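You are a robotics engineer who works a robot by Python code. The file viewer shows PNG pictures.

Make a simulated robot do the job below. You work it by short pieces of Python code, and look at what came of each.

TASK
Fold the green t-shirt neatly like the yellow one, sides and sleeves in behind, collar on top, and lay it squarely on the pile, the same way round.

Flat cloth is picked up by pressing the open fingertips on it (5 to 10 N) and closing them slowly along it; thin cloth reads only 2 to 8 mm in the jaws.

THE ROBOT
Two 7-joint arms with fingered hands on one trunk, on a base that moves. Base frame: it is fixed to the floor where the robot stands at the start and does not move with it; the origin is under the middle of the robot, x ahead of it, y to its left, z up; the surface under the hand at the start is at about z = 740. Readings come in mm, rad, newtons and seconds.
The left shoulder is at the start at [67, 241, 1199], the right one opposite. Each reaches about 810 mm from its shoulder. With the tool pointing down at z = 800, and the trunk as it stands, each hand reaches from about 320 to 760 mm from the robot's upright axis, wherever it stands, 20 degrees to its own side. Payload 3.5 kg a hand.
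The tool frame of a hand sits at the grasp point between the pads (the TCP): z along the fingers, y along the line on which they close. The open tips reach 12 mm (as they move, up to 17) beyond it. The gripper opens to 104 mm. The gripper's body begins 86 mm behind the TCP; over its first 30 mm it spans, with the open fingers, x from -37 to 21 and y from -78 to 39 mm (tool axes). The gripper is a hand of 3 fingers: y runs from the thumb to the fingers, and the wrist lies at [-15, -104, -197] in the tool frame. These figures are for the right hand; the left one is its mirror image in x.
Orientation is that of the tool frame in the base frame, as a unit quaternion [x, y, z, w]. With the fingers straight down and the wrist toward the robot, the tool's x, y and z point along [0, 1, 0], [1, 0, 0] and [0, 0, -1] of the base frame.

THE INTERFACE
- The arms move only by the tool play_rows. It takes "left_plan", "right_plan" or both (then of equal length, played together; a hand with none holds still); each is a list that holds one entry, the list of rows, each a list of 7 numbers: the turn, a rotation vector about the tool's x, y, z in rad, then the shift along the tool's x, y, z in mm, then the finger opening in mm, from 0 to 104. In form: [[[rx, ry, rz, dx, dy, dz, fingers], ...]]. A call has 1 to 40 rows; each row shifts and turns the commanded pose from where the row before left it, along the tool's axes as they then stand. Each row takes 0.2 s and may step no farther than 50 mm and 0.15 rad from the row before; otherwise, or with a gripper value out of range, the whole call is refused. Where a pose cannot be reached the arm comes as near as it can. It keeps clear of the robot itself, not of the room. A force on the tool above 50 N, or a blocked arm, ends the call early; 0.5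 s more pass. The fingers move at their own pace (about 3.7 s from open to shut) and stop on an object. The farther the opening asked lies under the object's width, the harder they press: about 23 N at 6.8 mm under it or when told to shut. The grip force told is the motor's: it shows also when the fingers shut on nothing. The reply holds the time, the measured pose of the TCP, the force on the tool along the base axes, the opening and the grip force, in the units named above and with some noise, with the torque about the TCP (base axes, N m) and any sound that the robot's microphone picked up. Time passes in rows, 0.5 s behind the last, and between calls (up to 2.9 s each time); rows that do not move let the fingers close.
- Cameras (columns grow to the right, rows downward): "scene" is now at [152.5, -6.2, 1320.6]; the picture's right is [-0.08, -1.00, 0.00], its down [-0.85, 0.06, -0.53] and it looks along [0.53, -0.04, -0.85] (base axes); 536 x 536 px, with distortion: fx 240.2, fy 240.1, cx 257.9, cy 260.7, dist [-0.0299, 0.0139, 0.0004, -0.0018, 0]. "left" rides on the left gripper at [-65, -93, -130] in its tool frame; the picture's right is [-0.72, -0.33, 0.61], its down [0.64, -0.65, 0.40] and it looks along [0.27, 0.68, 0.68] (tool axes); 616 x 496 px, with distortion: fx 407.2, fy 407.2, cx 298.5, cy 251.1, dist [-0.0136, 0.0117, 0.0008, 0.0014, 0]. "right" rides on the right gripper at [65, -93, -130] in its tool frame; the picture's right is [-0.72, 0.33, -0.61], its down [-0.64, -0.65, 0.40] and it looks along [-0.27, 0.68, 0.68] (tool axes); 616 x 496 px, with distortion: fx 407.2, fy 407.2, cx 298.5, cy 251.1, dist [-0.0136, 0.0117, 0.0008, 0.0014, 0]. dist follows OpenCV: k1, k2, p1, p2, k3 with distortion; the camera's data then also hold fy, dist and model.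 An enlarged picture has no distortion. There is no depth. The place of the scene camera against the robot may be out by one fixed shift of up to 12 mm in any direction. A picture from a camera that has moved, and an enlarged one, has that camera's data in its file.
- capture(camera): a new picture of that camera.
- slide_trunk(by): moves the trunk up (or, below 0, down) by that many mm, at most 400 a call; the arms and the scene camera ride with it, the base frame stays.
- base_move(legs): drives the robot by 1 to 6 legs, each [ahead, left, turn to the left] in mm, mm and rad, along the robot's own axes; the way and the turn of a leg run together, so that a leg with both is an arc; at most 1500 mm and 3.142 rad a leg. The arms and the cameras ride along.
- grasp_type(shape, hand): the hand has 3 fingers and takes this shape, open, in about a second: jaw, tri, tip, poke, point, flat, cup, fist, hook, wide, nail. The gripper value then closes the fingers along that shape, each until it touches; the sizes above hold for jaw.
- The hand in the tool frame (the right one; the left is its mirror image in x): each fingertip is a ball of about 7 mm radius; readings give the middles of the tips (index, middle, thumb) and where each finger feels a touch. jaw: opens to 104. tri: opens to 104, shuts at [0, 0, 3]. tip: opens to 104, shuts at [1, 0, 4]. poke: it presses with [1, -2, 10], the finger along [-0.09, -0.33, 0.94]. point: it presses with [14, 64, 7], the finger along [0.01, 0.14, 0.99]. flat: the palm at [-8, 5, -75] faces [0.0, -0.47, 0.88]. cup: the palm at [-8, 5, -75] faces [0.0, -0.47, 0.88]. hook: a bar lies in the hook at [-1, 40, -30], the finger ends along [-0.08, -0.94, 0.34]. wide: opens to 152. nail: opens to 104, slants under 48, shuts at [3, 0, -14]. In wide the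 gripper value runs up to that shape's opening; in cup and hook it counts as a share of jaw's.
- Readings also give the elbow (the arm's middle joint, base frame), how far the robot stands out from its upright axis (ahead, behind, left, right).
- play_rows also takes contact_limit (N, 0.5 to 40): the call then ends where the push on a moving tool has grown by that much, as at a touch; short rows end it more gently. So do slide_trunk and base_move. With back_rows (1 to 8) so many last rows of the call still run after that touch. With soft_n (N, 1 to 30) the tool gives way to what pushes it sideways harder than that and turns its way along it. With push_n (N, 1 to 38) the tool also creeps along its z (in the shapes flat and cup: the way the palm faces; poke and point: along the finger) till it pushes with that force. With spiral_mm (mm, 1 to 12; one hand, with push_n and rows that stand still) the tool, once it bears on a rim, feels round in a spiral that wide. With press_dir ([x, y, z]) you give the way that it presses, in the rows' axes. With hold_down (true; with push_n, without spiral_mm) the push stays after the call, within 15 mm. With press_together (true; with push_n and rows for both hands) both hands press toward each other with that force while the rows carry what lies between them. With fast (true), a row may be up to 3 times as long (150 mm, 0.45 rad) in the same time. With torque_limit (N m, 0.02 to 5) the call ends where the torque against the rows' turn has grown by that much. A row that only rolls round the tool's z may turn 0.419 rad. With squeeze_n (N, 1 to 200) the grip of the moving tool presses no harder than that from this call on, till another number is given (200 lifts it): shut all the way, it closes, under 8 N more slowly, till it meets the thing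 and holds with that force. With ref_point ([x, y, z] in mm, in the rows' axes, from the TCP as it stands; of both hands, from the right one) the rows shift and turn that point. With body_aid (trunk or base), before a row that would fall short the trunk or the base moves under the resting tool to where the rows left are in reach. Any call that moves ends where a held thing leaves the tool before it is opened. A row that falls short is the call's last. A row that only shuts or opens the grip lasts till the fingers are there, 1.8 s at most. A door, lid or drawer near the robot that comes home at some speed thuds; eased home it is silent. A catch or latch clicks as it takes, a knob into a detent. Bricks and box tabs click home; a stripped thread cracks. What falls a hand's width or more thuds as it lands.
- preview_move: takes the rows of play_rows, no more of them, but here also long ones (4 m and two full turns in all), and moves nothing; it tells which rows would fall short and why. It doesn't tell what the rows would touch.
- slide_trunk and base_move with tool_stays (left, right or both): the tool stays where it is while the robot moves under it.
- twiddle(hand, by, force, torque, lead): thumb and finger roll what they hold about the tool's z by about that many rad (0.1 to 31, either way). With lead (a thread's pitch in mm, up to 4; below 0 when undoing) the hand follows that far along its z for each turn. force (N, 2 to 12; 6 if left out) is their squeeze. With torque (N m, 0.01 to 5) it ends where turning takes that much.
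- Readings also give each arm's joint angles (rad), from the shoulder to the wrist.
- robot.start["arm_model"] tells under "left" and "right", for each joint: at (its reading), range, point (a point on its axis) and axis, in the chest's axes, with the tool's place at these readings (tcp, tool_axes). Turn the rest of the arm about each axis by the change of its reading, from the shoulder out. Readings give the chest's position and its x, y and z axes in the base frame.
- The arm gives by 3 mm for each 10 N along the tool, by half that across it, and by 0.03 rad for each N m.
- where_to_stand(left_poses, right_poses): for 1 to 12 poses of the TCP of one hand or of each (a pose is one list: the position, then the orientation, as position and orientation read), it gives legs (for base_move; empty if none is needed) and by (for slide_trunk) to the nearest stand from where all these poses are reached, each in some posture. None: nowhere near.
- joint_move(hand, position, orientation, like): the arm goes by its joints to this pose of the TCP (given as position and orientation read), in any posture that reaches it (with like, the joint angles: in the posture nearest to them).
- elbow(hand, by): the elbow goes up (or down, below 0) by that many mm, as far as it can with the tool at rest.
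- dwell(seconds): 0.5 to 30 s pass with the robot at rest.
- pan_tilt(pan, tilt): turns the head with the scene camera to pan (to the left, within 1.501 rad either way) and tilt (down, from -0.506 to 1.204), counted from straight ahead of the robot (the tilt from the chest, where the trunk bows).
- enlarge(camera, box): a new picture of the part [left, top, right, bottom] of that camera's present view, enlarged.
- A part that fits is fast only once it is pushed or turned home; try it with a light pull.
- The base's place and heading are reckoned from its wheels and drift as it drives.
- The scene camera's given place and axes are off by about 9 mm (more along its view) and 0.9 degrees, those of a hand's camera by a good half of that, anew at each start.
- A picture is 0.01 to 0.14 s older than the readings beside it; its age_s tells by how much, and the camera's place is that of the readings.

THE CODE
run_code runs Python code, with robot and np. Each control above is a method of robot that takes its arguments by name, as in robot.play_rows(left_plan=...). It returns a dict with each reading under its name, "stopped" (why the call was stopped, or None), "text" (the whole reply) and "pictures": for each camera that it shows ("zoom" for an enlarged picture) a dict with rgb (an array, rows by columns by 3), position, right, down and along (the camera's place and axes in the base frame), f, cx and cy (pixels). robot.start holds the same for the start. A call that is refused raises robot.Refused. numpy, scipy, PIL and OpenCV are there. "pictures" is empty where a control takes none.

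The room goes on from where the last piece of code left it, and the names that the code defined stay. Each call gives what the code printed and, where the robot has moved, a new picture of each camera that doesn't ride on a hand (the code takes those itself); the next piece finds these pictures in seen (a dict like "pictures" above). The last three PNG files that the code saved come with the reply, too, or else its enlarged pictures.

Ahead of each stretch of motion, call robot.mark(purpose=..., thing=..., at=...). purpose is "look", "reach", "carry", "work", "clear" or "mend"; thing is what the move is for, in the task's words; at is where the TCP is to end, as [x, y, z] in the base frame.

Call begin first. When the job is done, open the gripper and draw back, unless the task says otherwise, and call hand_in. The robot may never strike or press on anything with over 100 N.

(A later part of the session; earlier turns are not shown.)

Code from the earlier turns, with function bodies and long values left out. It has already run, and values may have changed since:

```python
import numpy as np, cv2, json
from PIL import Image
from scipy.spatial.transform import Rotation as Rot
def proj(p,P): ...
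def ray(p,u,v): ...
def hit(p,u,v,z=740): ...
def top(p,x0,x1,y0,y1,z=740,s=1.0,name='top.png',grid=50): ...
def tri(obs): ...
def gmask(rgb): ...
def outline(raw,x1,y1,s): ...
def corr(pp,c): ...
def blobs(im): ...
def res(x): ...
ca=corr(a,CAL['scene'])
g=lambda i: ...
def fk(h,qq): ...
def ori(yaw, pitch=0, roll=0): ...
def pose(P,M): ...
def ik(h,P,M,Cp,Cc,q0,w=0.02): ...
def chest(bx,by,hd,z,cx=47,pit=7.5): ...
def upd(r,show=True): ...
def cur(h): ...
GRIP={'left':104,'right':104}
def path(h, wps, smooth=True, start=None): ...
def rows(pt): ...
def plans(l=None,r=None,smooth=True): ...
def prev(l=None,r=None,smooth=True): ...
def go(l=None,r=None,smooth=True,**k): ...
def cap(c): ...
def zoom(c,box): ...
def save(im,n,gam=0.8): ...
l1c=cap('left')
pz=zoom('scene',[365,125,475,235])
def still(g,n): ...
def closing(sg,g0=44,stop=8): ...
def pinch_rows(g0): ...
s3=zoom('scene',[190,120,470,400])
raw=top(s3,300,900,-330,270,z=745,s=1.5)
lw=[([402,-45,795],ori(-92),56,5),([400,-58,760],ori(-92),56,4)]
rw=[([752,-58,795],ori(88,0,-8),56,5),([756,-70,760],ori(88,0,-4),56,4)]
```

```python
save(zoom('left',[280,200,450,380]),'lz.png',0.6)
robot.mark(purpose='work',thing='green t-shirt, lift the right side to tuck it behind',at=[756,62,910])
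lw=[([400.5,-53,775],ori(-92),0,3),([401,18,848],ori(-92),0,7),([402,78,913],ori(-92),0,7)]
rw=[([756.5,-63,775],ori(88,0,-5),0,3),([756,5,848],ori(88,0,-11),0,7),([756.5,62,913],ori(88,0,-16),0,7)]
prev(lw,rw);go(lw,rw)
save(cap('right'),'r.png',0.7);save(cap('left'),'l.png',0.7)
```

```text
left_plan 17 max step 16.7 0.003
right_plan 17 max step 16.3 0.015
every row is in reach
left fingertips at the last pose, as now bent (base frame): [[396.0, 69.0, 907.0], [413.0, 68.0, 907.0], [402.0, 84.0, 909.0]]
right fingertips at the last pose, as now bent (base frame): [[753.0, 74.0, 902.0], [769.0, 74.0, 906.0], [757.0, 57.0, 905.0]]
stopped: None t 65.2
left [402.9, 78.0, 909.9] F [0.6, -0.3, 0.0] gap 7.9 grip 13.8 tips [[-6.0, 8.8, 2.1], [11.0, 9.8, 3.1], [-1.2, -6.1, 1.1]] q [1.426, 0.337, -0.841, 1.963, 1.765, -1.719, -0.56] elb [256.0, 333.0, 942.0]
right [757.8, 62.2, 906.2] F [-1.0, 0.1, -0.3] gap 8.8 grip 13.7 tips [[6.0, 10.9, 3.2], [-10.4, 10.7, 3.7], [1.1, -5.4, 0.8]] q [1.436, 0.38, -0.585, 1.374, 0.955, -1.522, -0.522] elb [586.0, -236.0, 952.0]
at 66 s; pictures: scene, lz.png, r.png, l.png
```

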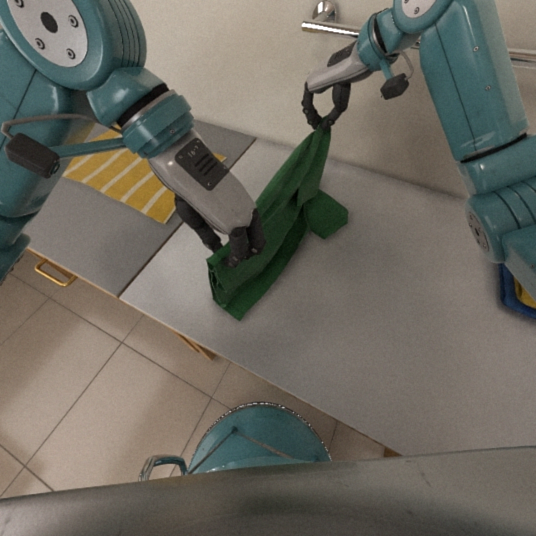

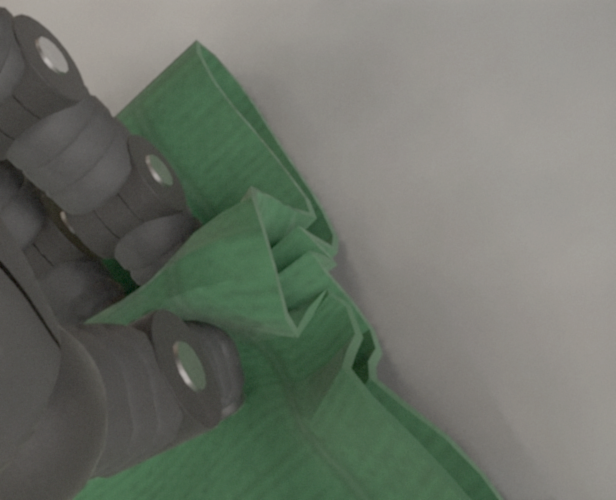

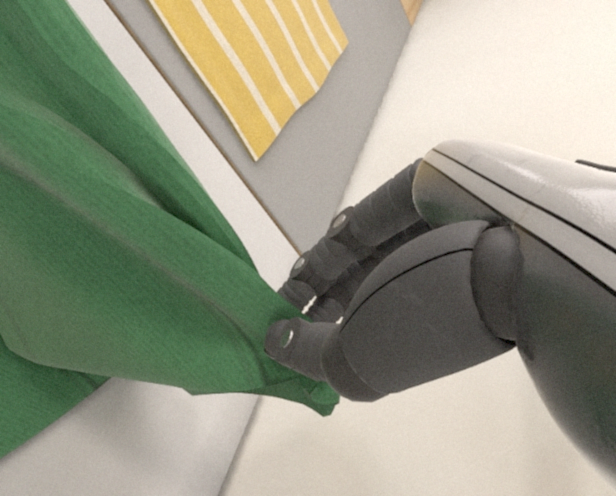

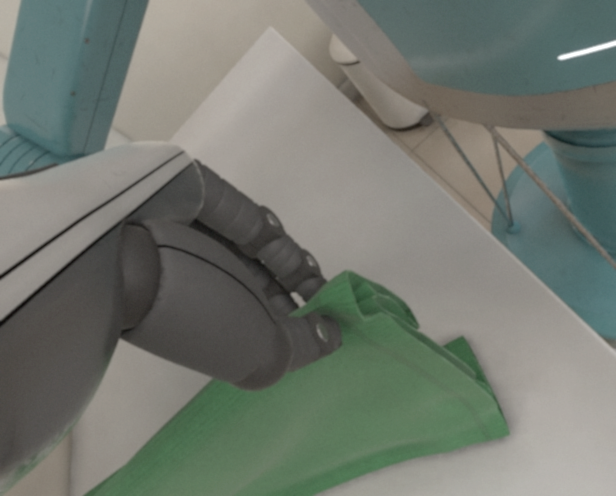

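```python
s3=zoom('scene',[190,110,400,330]);save(cv2.resize(s3['rgb'],None,fx=1.7,fy=1.7,interpolation=cv2.INTER_CUBIC),'s.png',0.55)
raw=top(s3,300,900,-330,270,z=745,s=1.5)
rc=cap('right');lc=cap('left');print(rc['position'],lc['position'],s3['position'])
```

```text
[ 657.08045979  -25.57898912 1013.83472285] [ 345.77695687  177.83719095 1043.93457274] [ 272.70092895  -29.95013836 1168.99168254]
at 66 s; pictures: s.png, top.png
```

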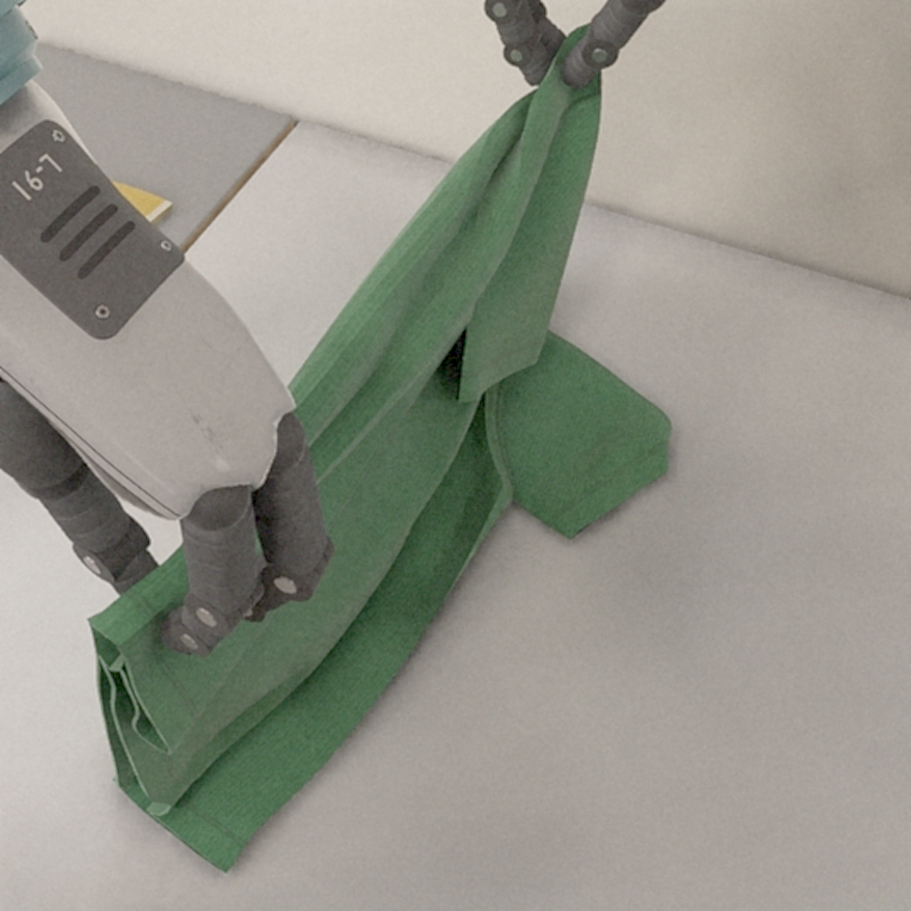

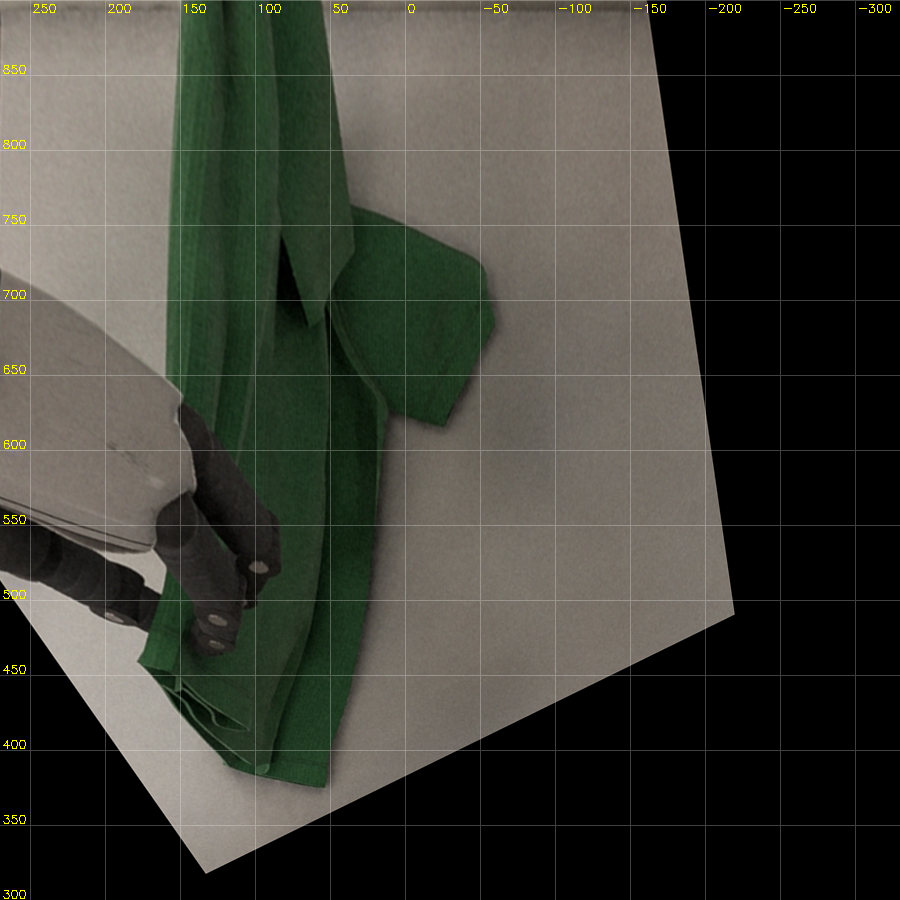

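```python
robot.mark(purpose='work',thing='green t-shirt, lay the right side and sleeve in behind',at=[759,-56,766])
lw=[([400,38,845],ori(-93,-10),0,6),([398,-6,786],ori(-93,-26),0,6),([398,-36,766],ori(-93,-36),0,5)]
rw=[([759,22,845],ori(87,10,-11),0,6),([759,-24,786],ori(87,26,-6),0,6),([759,-56,766],ori(87,36,-4),0,5)]
prev(lw,rw)
```

```text
left_plan 17 max step 13.5 0.047
right_plan 17 max step 13.7 0.049
every row is in reach
left fingertips at the last pose, as now bent (base frame): [[391.0, -42.0, 758.0], [408.0, -43.0, 758.0], [396.0, -31.0, 769.0]]
right fingertips at the last pose, as now bent (base frame): [[754.0, -44.0, 770.0], [771.0, -46.0, 771.0], [758.0, -60.0, 762.0]]
at 66 s; pictures: scene
```

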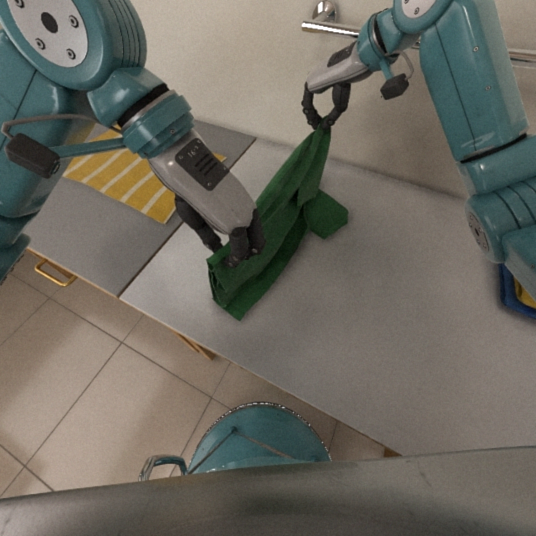

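```python
go(lw,rw)
save(cap('right'),'r.png',0.7)
s3=zoom('scene',[190,140,420,380]);save(cv2.resize(s3['rgb'],None,fx=1.5,fy=1.5,interpolation=cv2.INTER_CUBIC),'s.png',0.6)
raw=top(s3,300,900,-330,270,z=748,s=1.5)
```

```text
stopped: None t 70.0
left [397.1, -36.5, 765.9] F [1.1, 0.0, 0.6] gap 5.1 grip 13.9 tips [[-5.7, 9.2, 2.9], [10.3, 8.3, 3.5], [0.2, -7.2, 1.9]] q [1.593, -0.162, -1.587, 1.801, 1.326, -1.639, -0.197] elb [342.9, 202.0, 970.0]
right [758.7, -55.5, 766.6] F [-2.1, 1.2, 0.5] gap 8.8 grip 14.3 tips [[6.0, 10.9, 3.2], [-10.8, 11.0, 3.9], [0.8, -4.7, 0.7]] q [0.691, 0.564, -0.026, 1.393, 1.642, -1.126, -1.194] elb [494.0, -363.0, 824.0]
at 70 s; pictures: scene, r.png, s.png, top.png
```

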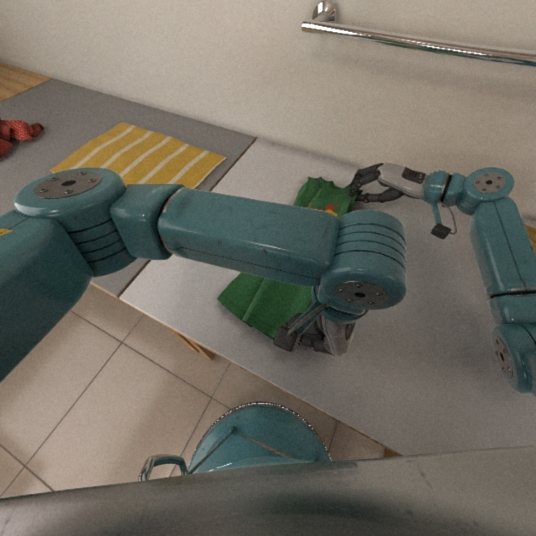

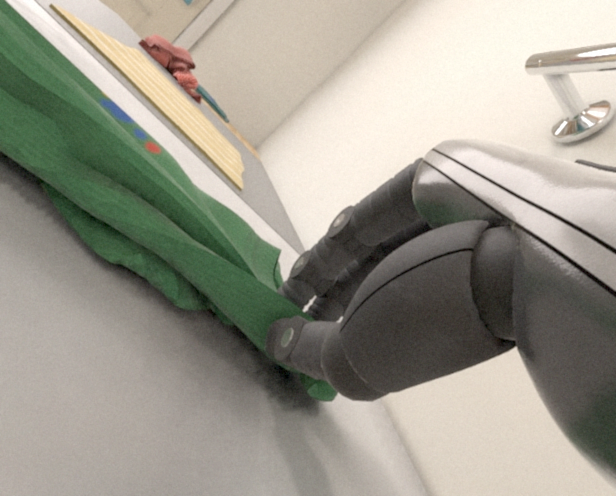

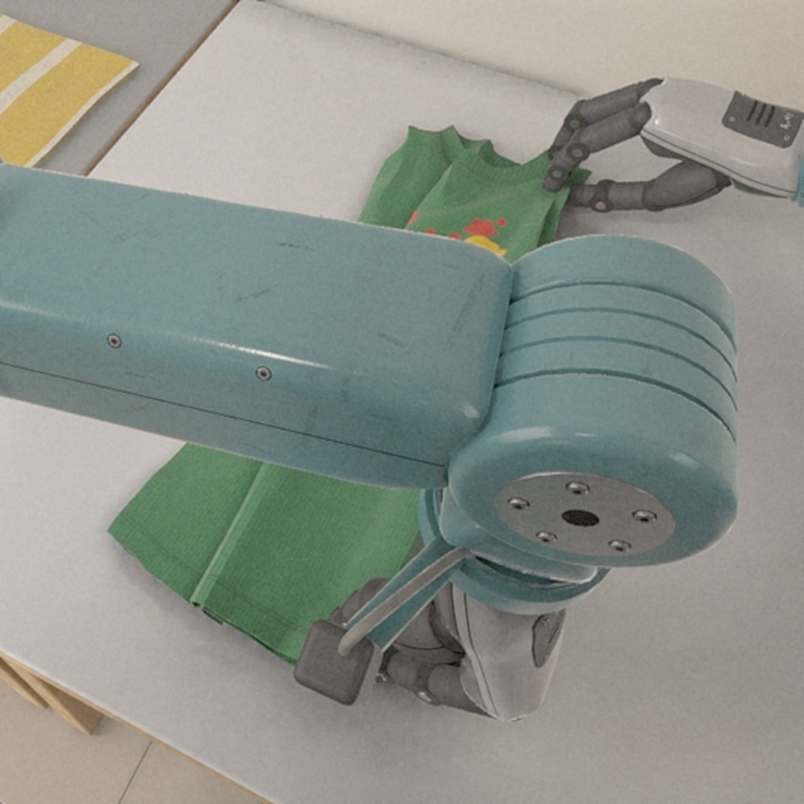

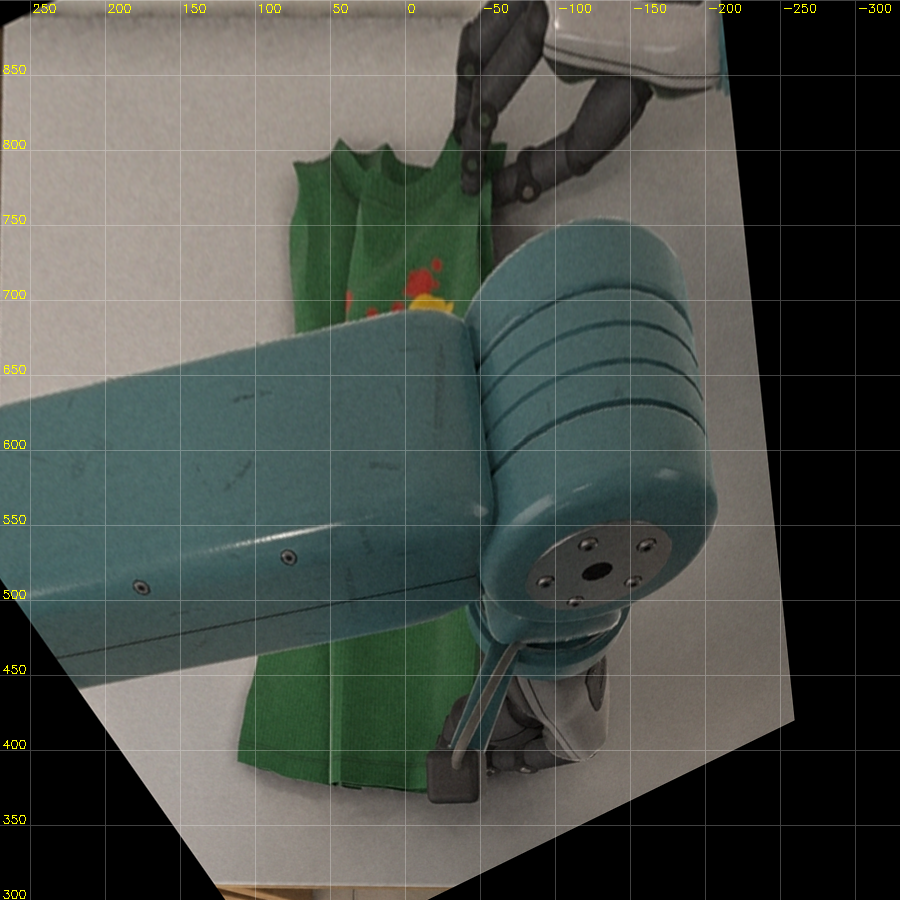

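```python
save(cap('left'),'l.png',0.6)
a=zoom('scene',[210,270,300,350]);b=zoom('scene',[285,160,375,240])
save(np.hstack([a['rgb'],b['rgb']]),'s.png',0.55)
save(zoom('right',[0,60,340,380]),'r.png',0.6)
```

```text
at 70 s; pictures: l.png, s.png, r.png
```

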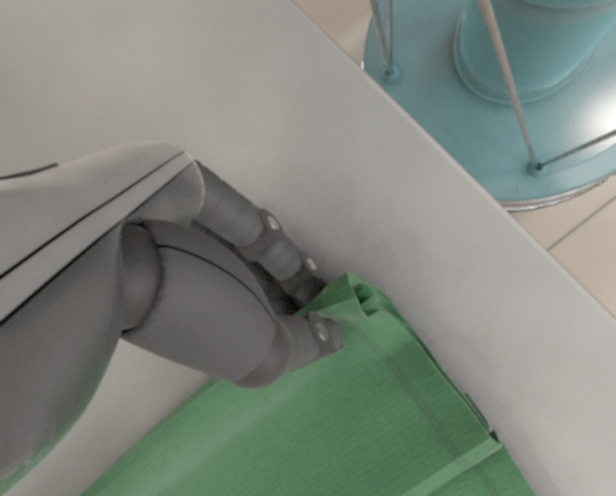

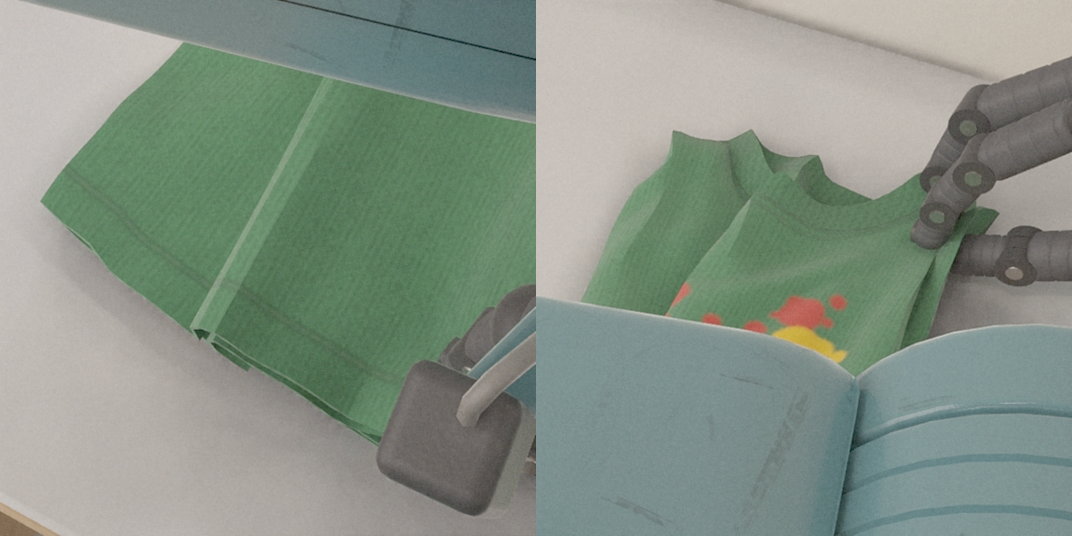

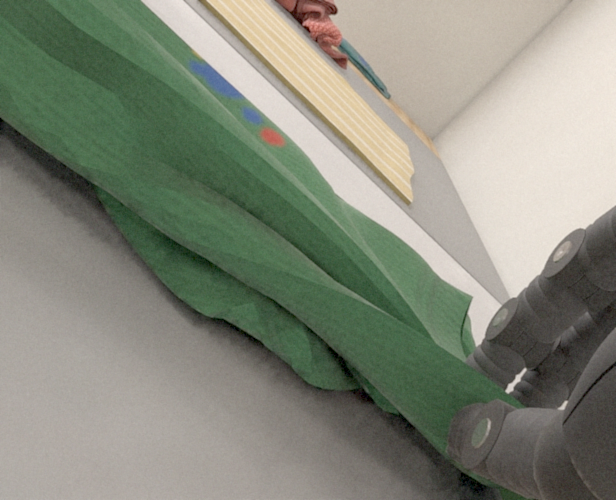

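```python
robot.mark(purpose='work',thing='green t-shirt, draw the front panel flat',at=[756,-94,766])
lw=[([397,-46,782],ori(-95,-32),0,4),([397,-56,766],ori(-96,-32),0,4)]
rw=[([757,-77,786],ori(85,34,-4),0,4),([755,-94,766],ori(84,36,-4),0,4)]
prev(lw,rw);go(lw,rw)
save(cap('right'),'r.png',0.7)
s3=zoom('scene',[190,140,420,380]);save(cv2.resize(s3['rgb'],None,fx=1.5,fy=1.5,interpolation=cv2.INTER_CUBIC),'s.png',0.6)
raw=top(s3,300,900,-330,270,z=748,s=1.5)
```

```text
left_plan 8 max step 7.5 0.019
right_plan 8 max step 10.3 0.011
every row is in reach
left fingertips at the last pose, as now bent (base frame): [[390.0, -61.0, 759.0], [407.0, -62.0, 759.0], [398.0, -49.0, 768.0]]
right fingertips at the last pose, as now bent (base frame): [[751.0, -82.0, 769.0], [768.0, -84.0, 769.0], [754.0, -97.0, 762.0]]
stopped: None t 72.2
left [396.7, -56.3, 766.5] F [0.8, -0.2, 0.9] gap 5.1 grip 13.7 tips [[-5.7, 9.2, 2.9], [10.3, 8.3, 3.5], [0.2, -7.2, 1.9]] q [1.571, -0.176, -1.566, 1.794, 1.328, -1.6, -0.246] elb [343.0, 197.0, 964.0]
right [754.6, -94.0, 765.4] F [-0.6, 0.4, 1.5] gap 8.7 grip 14.5 tips [[6.0, 10.9, 3.2], [-10.8, 11.0, 3.9], [0.8, -4.7, 0.7]] q [0.581, 0.611, 0.066, 1.461, 1.688, -1.127, -1.201] elb [476.0, -390.0, 820.0]
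at 72 s; pictures: scene, r.png, s.png, top.png
```

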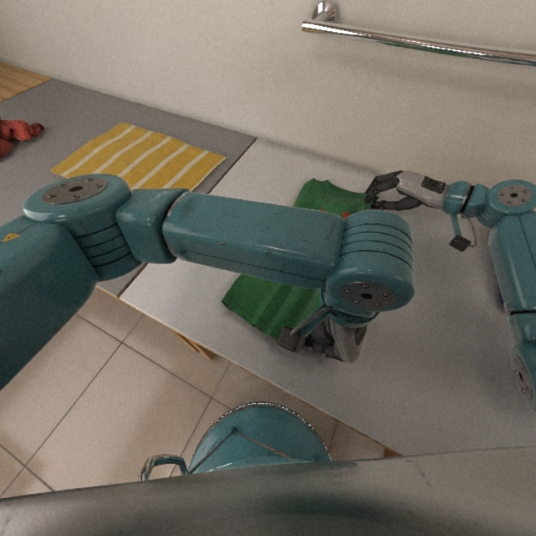

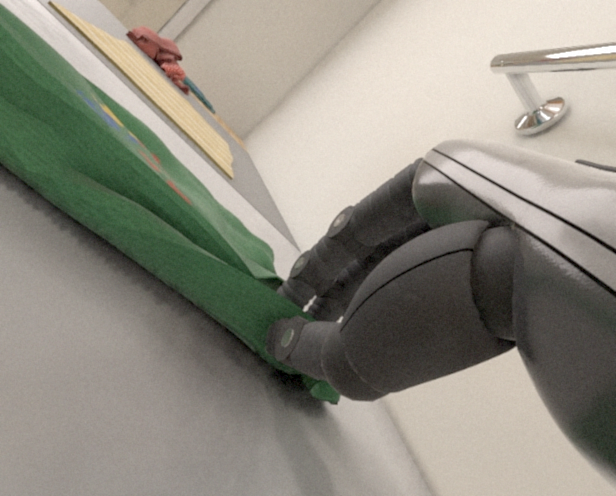

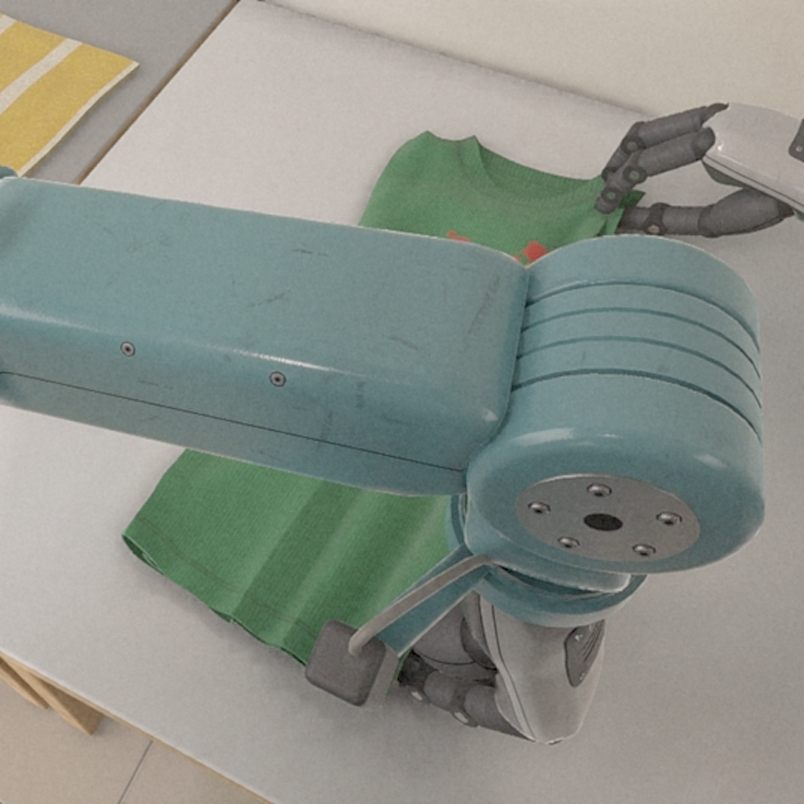

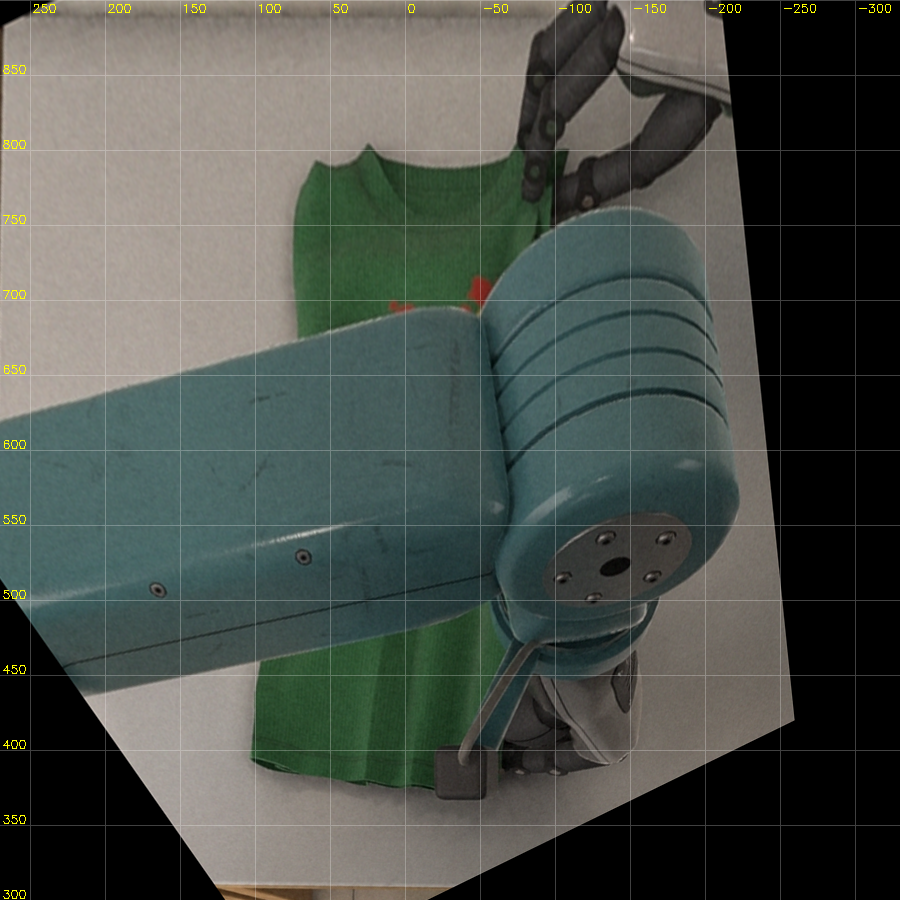

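```python
robot.mark(purpose='clear',thing='green t-shirt, let go of the right fold',at=[640,-190,850])
lw=[([396,-71,771],ori(-96,-24),44,8),([398,-70,805],ori(-93,-14),52,3),([440,50,860],ori(-60,0),60,6),([500,150,860],ori(-25,0),64,6)]
rw=[([753,-109,771],ori(84,26,-4),44,8),([748,-110,805],ori(81,16,-6),52,3),([690,-160,850],ori(50,0,-5),60,6),([620,-200,850],ori(20,0,0),64,6)]
prev(lw,rw);go(lw,rw)
save(cap('right'),'r.png',0.7)
s3=zoom('scene',[190,140,420,380]);save(cv2.resize(s3['rgb'],None,fx=1.5,fy=1.5,interpolation=cv2.INTER_CUBIC),'s.png',0.6)
raw=top(s3,300,900,-330,270,z=750,s=1.5);print(outline(raw,900,270,1.5).round().tolist())
```

```text
left_plan 23 max step 29.4 0.104
right_plan 23 max step 17.8 0.101
right hand would fall short: row 23 (row 23: joint 4 at its end (1 is at the shoulder); short by 7.0 mm and 0.035 rad; the last pose is in reach with the trunk moved by 50.0 mm; with body_aid the robot looks for a place from which the rows are in reach)
left fingertips at the last pose, as now bent (base frame): [[506.0, 141.0, 857.0], [513.0, 156.0, 857.0], [495.0, 153.0, 858.0]]
right fingertips at the last pose, as now bent (base frame): [[629.0, -190.0, 847.0], [634.0, -206.0, 846.0], [615.0, -200.0, 849.0]]
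stopped: None t 77.3
left [501.7, 150.0, 858.9] F [0.1, 0.3, 0.2] gap 64.0 grip 0.1 tips [[-6.8, 38.6, 3.5], [10.7, 38.7, 4.2], [-0.1, -39.7, 3.5]] q [1.625, 0.611, -1.258, 1.997, 1.232, -1.204, 0.393] elb [207.0, 387.0, 994.0]
right [626.6, -196.5, 850.3] F [-0.3, 0.0, 0.2] gap 63.3 grip 0.1 tips [[5.8, 39.1, 4.0], [-11.4, 38.1, 3.7], [1.1, -39.1, 3.2]] q [0.506, 1.054, 0.002, 2.512, 0.86, -1.766, 0.89] elb [488.0, -485.0, 907.0]
[[801.0, 21.0], [790.0, 31.0], [791.0, 55.0], [761.0, 69.0], [633.0, 69.0], [536.0, 85.0], [411.0, 92.0], [393.0, 97.0], [386.0, 83.0], [378.0, 25.0], [372.0, -80.0], [588.0, -101.0], [641.0, -103.0], [729.0, -117.0], [771.0, -119.0], [777.0, -115.0], [776.0, -103.0], [795.0, -99.0], [801.0, -87.0], [788.0, -57.0], [786.0, -33.0], [791.0, 5.0]]
at 77 s; pictures: scene, r.png, s.png, top.png
```

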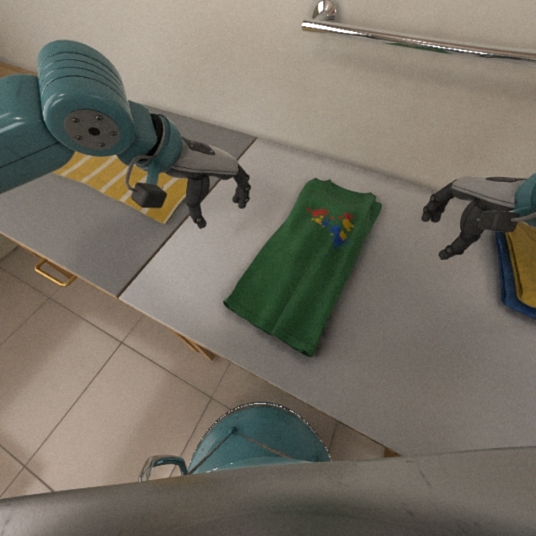

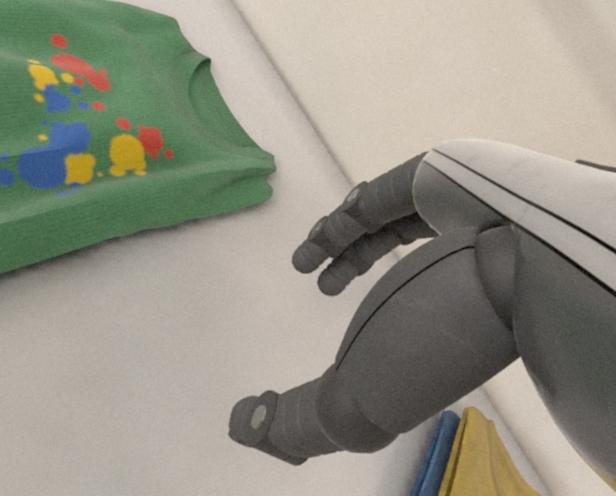

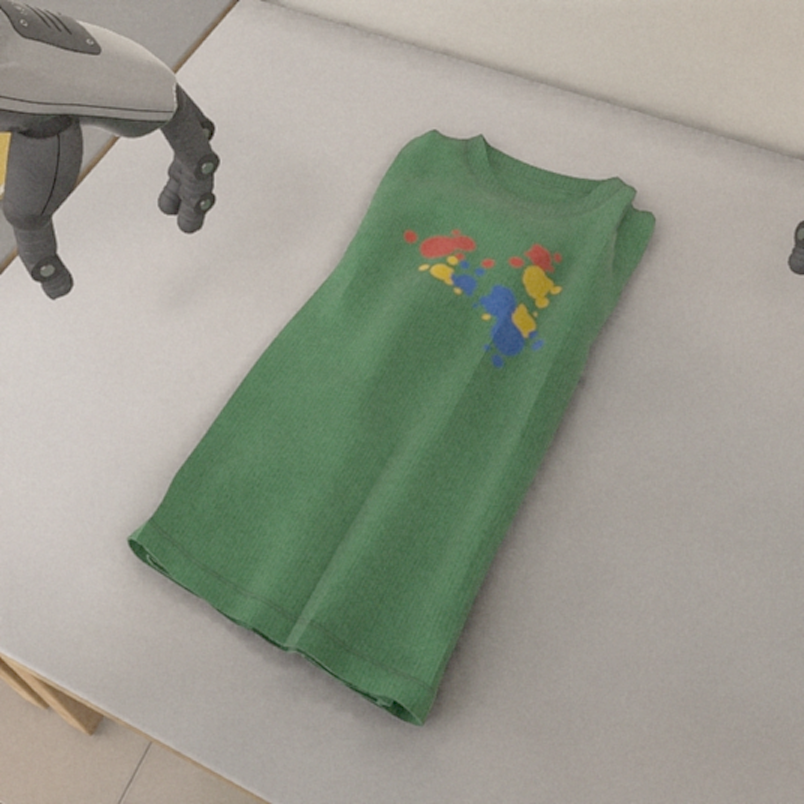

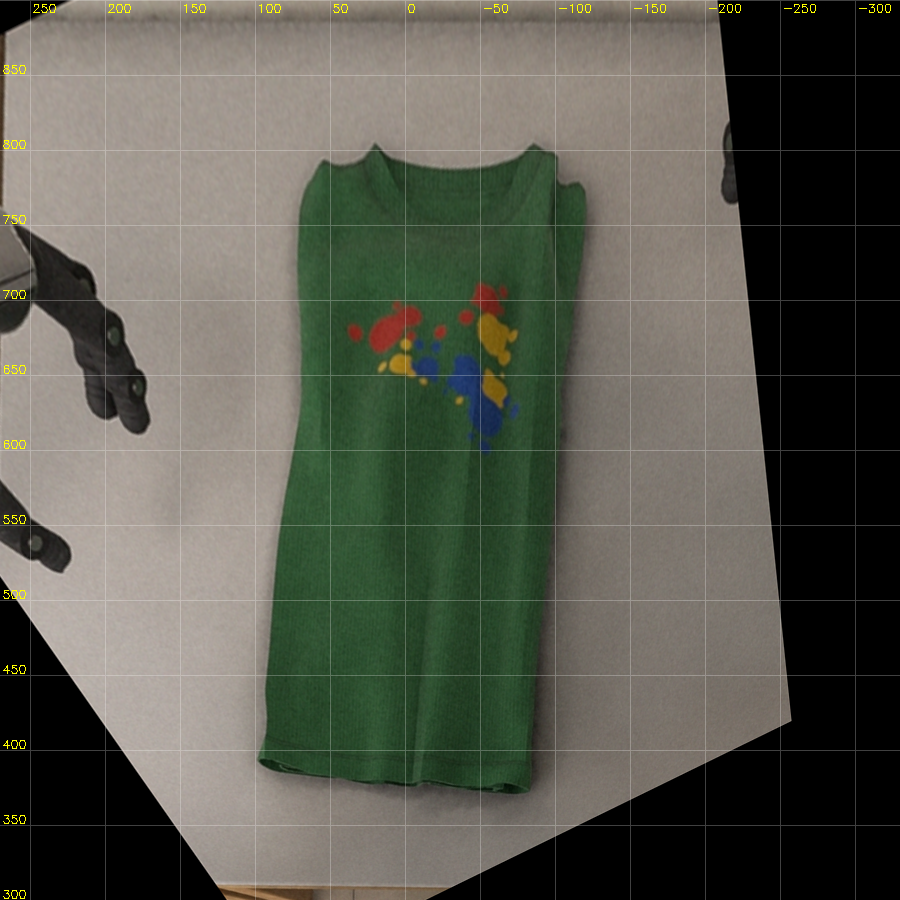

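```python
lc=cap('left');rc=cap('right');sc=cap('scene')
save(lc,'l.png',0.7)
rz=zoom('right',[400,385,540,496]);sz=zoom('scene',[446,215,536,325])
save(np.hstack([cv2.resize(rz['rgb'],(660,536)),sz['rgb']]),'a.png',0.7);print(rz['rgb'].shape)
for nm,uv in [('side table foot',(385,163)),('side table foot2',(285,157))]: print(nm,hit(l1c,*uv,z=0).round())
print('side table top corner',[hit(l1c,122,43,z=zz).round() for zz in (600,750,850)])
ims=[top(ca,560,880,-620,-320,z=772,s=2,name='t.png'),0]
ims=[np.array(Image.open('t.png'))];top(pz,560,880,-620,-320,z=772,s=2,name='t.png');ims.append(np.array(Image.open('t.png')))
top(sz,560,880,-620,-320,z=772,s=2,name='t.png');ims.append(np.array(Image.open('t.png')))
Image.fromarray(np.hstack(ims)).save('top.png');save(lc,'l.png',0.7);save(np.hstack([cv2.resize(rz['rgb'],(660,536)),sz['rgb']]),'a.png',0.7)
```

```text
(500, 616, 3)
side table foot [-223. -671.    0.]
side table foot2 [ -241. -1193.     0.]
side table top corner [array([ -461., -1897.,   600.]), array([ -140., -1114.,   750.]), array([  75., -593.,  850.])]
at 77 s; pictures: top.png, l.png, a.png
```

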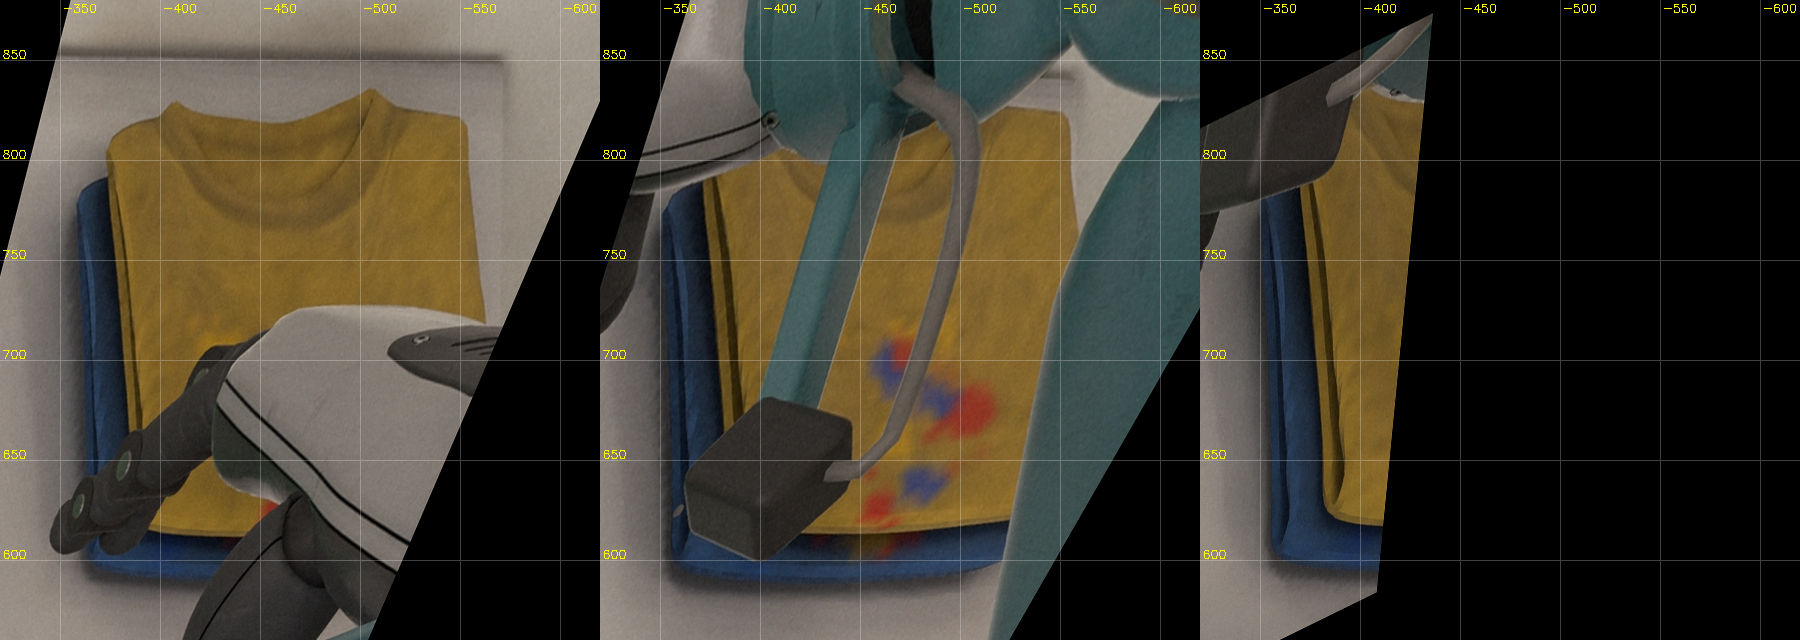

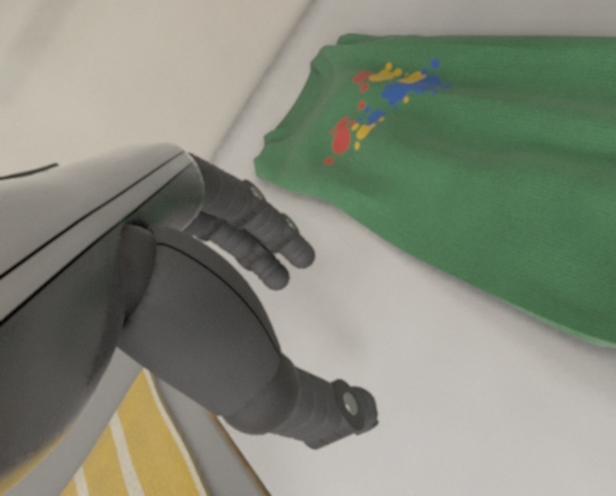

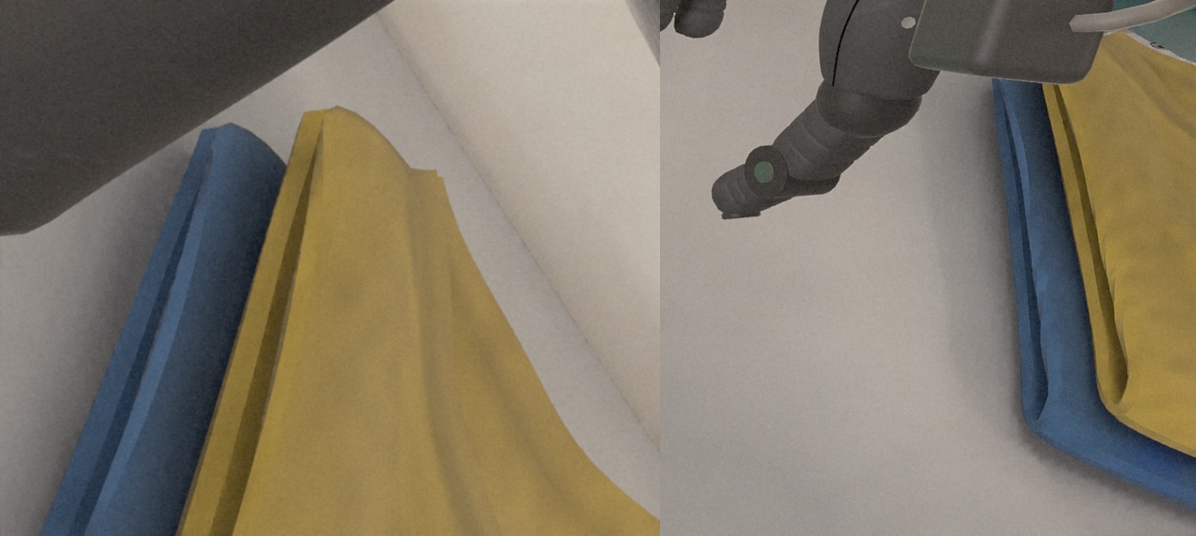

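```python
k=lambda u,v:(u*616/660,v*500/536)
ca2=dict(ca);ca2['position']=ca['position']+[1,6,0]
print('collar tip L',tri([(rz,*k(438,170)),(ca2,190/1.5,126/1.5)]))
print('collar tip L',tri([(rz,*k(438,170)),(sz,1108-660,31)]))
print('shoulder L',tri([(rz,*k(334,107)),(ca2,114/1.5,166/1.5)]))
print('blue shoulder L',tri([(rz,*k(228,124)),(ca2,94/1.5,220/1.5)]))
# strip
print('green collar tips',tri([(rc,208,55),(s3,479/1.5,135/1.5),(lc,265,134)]),tri([(rc,274,155),(s3,617/1.5,177/1.5),(lc,326,45)]))
print('red dot',tri([(rc,59,41),(s3,410/1.5,236/1.5),(lc,329,160)]),'blue dot',tri([(s3,498/1.5,361/1.5),(lc,446,86)]))
def grip_ori(h,hd,gam=9,bet=10,pit=0):
    s_=1 if h=='right' else -1
    M=Rot.from_euler('x',s_*bet,degrees=True).as_matrix()@ori(s_*gam)
    return Rot.from_euler('z',hd,degrees=True).as_matrix()@Rot.from_euler('y',-pit,degrees=True).as_matrix()@M
print(grip_ori('right',0).round(2),grip_ori('right',0,pit=45).round(2))
def pair(c,hd,half,z):
    n=np.array([-np.sin(np.radians(hd)),np.cos(np.radians(hd))]);c=np.array(c,float)
    return [*(c+half*n),z],[*(c-half*n),z]
hd=-4.5
A=pair((578,-9),hd,75,800);B=pair((580,-9),hd,62,770);C=pair((580,-9),hd,62,754);D=pair((650,-14),hd,62,1005)
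lw=[(A[0],grip_ori('left',hd),64,6),(B[0],grip_ori('left',hd),64,3),(C[0],grip_ori('left',hd),64,3),(D[0],grip_ori('left',hd,pit=20),64,12)]
rw=[(A[1],grip_ori('right',hd),64,6),(B[1],grip_ori('right',hd),64,3),(C[1],grip_ori('right',hd),64,3),(D[1],grip_ori('right',hd,pit=20),64,12)]
prev(lw,rw)
```

```text
collar tip L (array([ 821. , -394.3,  780.8]), [array([-1.7,  6.6]), array([-1.6, -2.2])])
collar tip L (array([ 792.4, -371.6,  800.8]), [array([ 1. , -2.2]), array([0.2, 1.2])])
shoulder L (array([ 793.6, -358.9,  788.2]), [array([-0.9,  3.5]), array([-0.8, -1.1])])
blue shoulder L (array([ 796.8, -361.4,  764.1]), [array([-1.5,  3.8]), array([-0.8, -1.4])])
green collar tips (array([805.7,  20.3, 747.7]), [array([-1.3,  0.4]), array([ 0.9, -0.1]), array([-0.9,  0.2])]) (array([783.1, -91.3, 762.1]), [array([-6.6, -0.2]), array([5.6, 5. ]), array([-8.,  0.])])
red dot (array([677.6,  33.3, 750.4]), [array([-0. ,  0.3]), array([-0.2,  0.3]), array([-0.5, -0.3])]) blue dot (array([602.5, -53.9, 748.2]), [array([-0.2,  0.8]), array([-0.9, -0.3])])
[[-0.16  0.99  0.  ]
 [ 0.97  0.15  0.17]
 [ 0.17  0.03 -0.98]] [[-0.23  0.68  0.7 ]
 [ 0.97  0.15  0.17]
 [ 0.01  0.72 -0.7 ]]
left_plan 24 max step 41.4 0.044
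right_plan 24 max step 41.4 0.059
right hand would fall short: row 1, 2, 3, 4, 5, 16, 18 (row 1: joint 4 at its end (1 is at the shoulder); short by 27.0 mm and 0.052 rad; another posture of the arm reaches the last pose; with body_aid the robot looks for a place from which the rows are in reach)
left fingertips at the last pose, as now bent (base frame): [[689.0, 31.0, 1017.0], [693.0, 47.0, 1015.0], [620.0, 55.0, 989.0]]
right fingertips at the last pose, as now bent (base frame): [[682.0, -66.0, 1016.0], [683.0, -83.0, 1014.0], [609.0, -79.0, 988.0]]
at 77 s; pictures: scene
```

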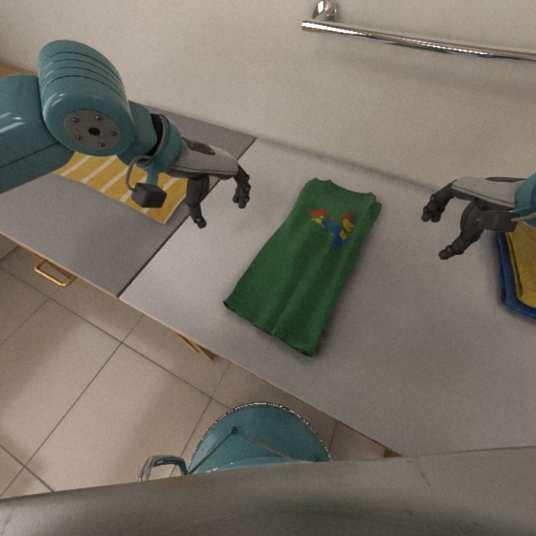

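```python
robot.mark(purpose='reach',thing='green t-shirt, middle of the folded strip',at=[580,-9,755])
r=upd(robot.base_move(legs=[[-15,5,-0.44]],tool_stays='both'));print(r['robot x, y, heading'],r['chest position'])
s3=zoom('scene',[110,110,370,370]);raw=top(s3,300,900,-330,270,z=749,s=1.5);print(outline(raw,900,270,1.5).round().tolist())
sc=cap('scene');lc=cap('left');rc=cap('right');save(rc,'r.png',0.7)
```

```text
stopped: None t 81.4
left [503.3, 148.1, 859.7] F [0.3, -0.1, 0.4] gap 64.0 grip 0.1 tips [[-6.8, 38.6, 3.5], [10.7, 38.7, 4.2], [-0.1, -39.7, 3.5]] q [1.492, 1.379, -1.134, 2.37, 1.285, -1.089, 0.497] elb [219.0, 405.0, 1028.0]
right [626.5, -198.2, 849.8] F [0.0, 0.8, -0.6] gap 63.3 grip 0.1 tips [[5.8, 39.1, 4.0], [-10.4, 38.8, 3.4], [1.1, -39.1, 3.2]] q [1.171, 0.414, -0.723, 2.033, 0.621, -1.791, 0.665] elb [444.0, -455.0, 883.0]
[61.8, -143.5, 0.09] [163.3, -133.3, 1051.8]
[[793.0, 53.0], [757.0, 68.0], [621.0, 67.0], [533.0, 84.0], [396.0, 99.0], [388.0, 83.0], [380.0, 25.0], [373.0, -80.0], [588.0, -103.0], [636.0, -104.0], [727.0, -120.0], [769.0, -122.0], [777.0, -117.0], [777.0, -107.0], [796.0, -101.0], [801.0, -90.0], [787.0, -55.0], [789.0, -15.0], [794.0, 5.0], [802.0, 15.0], [791.0, 30.0]]
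at 81 s; pictures: scene, top.png, r.png
```

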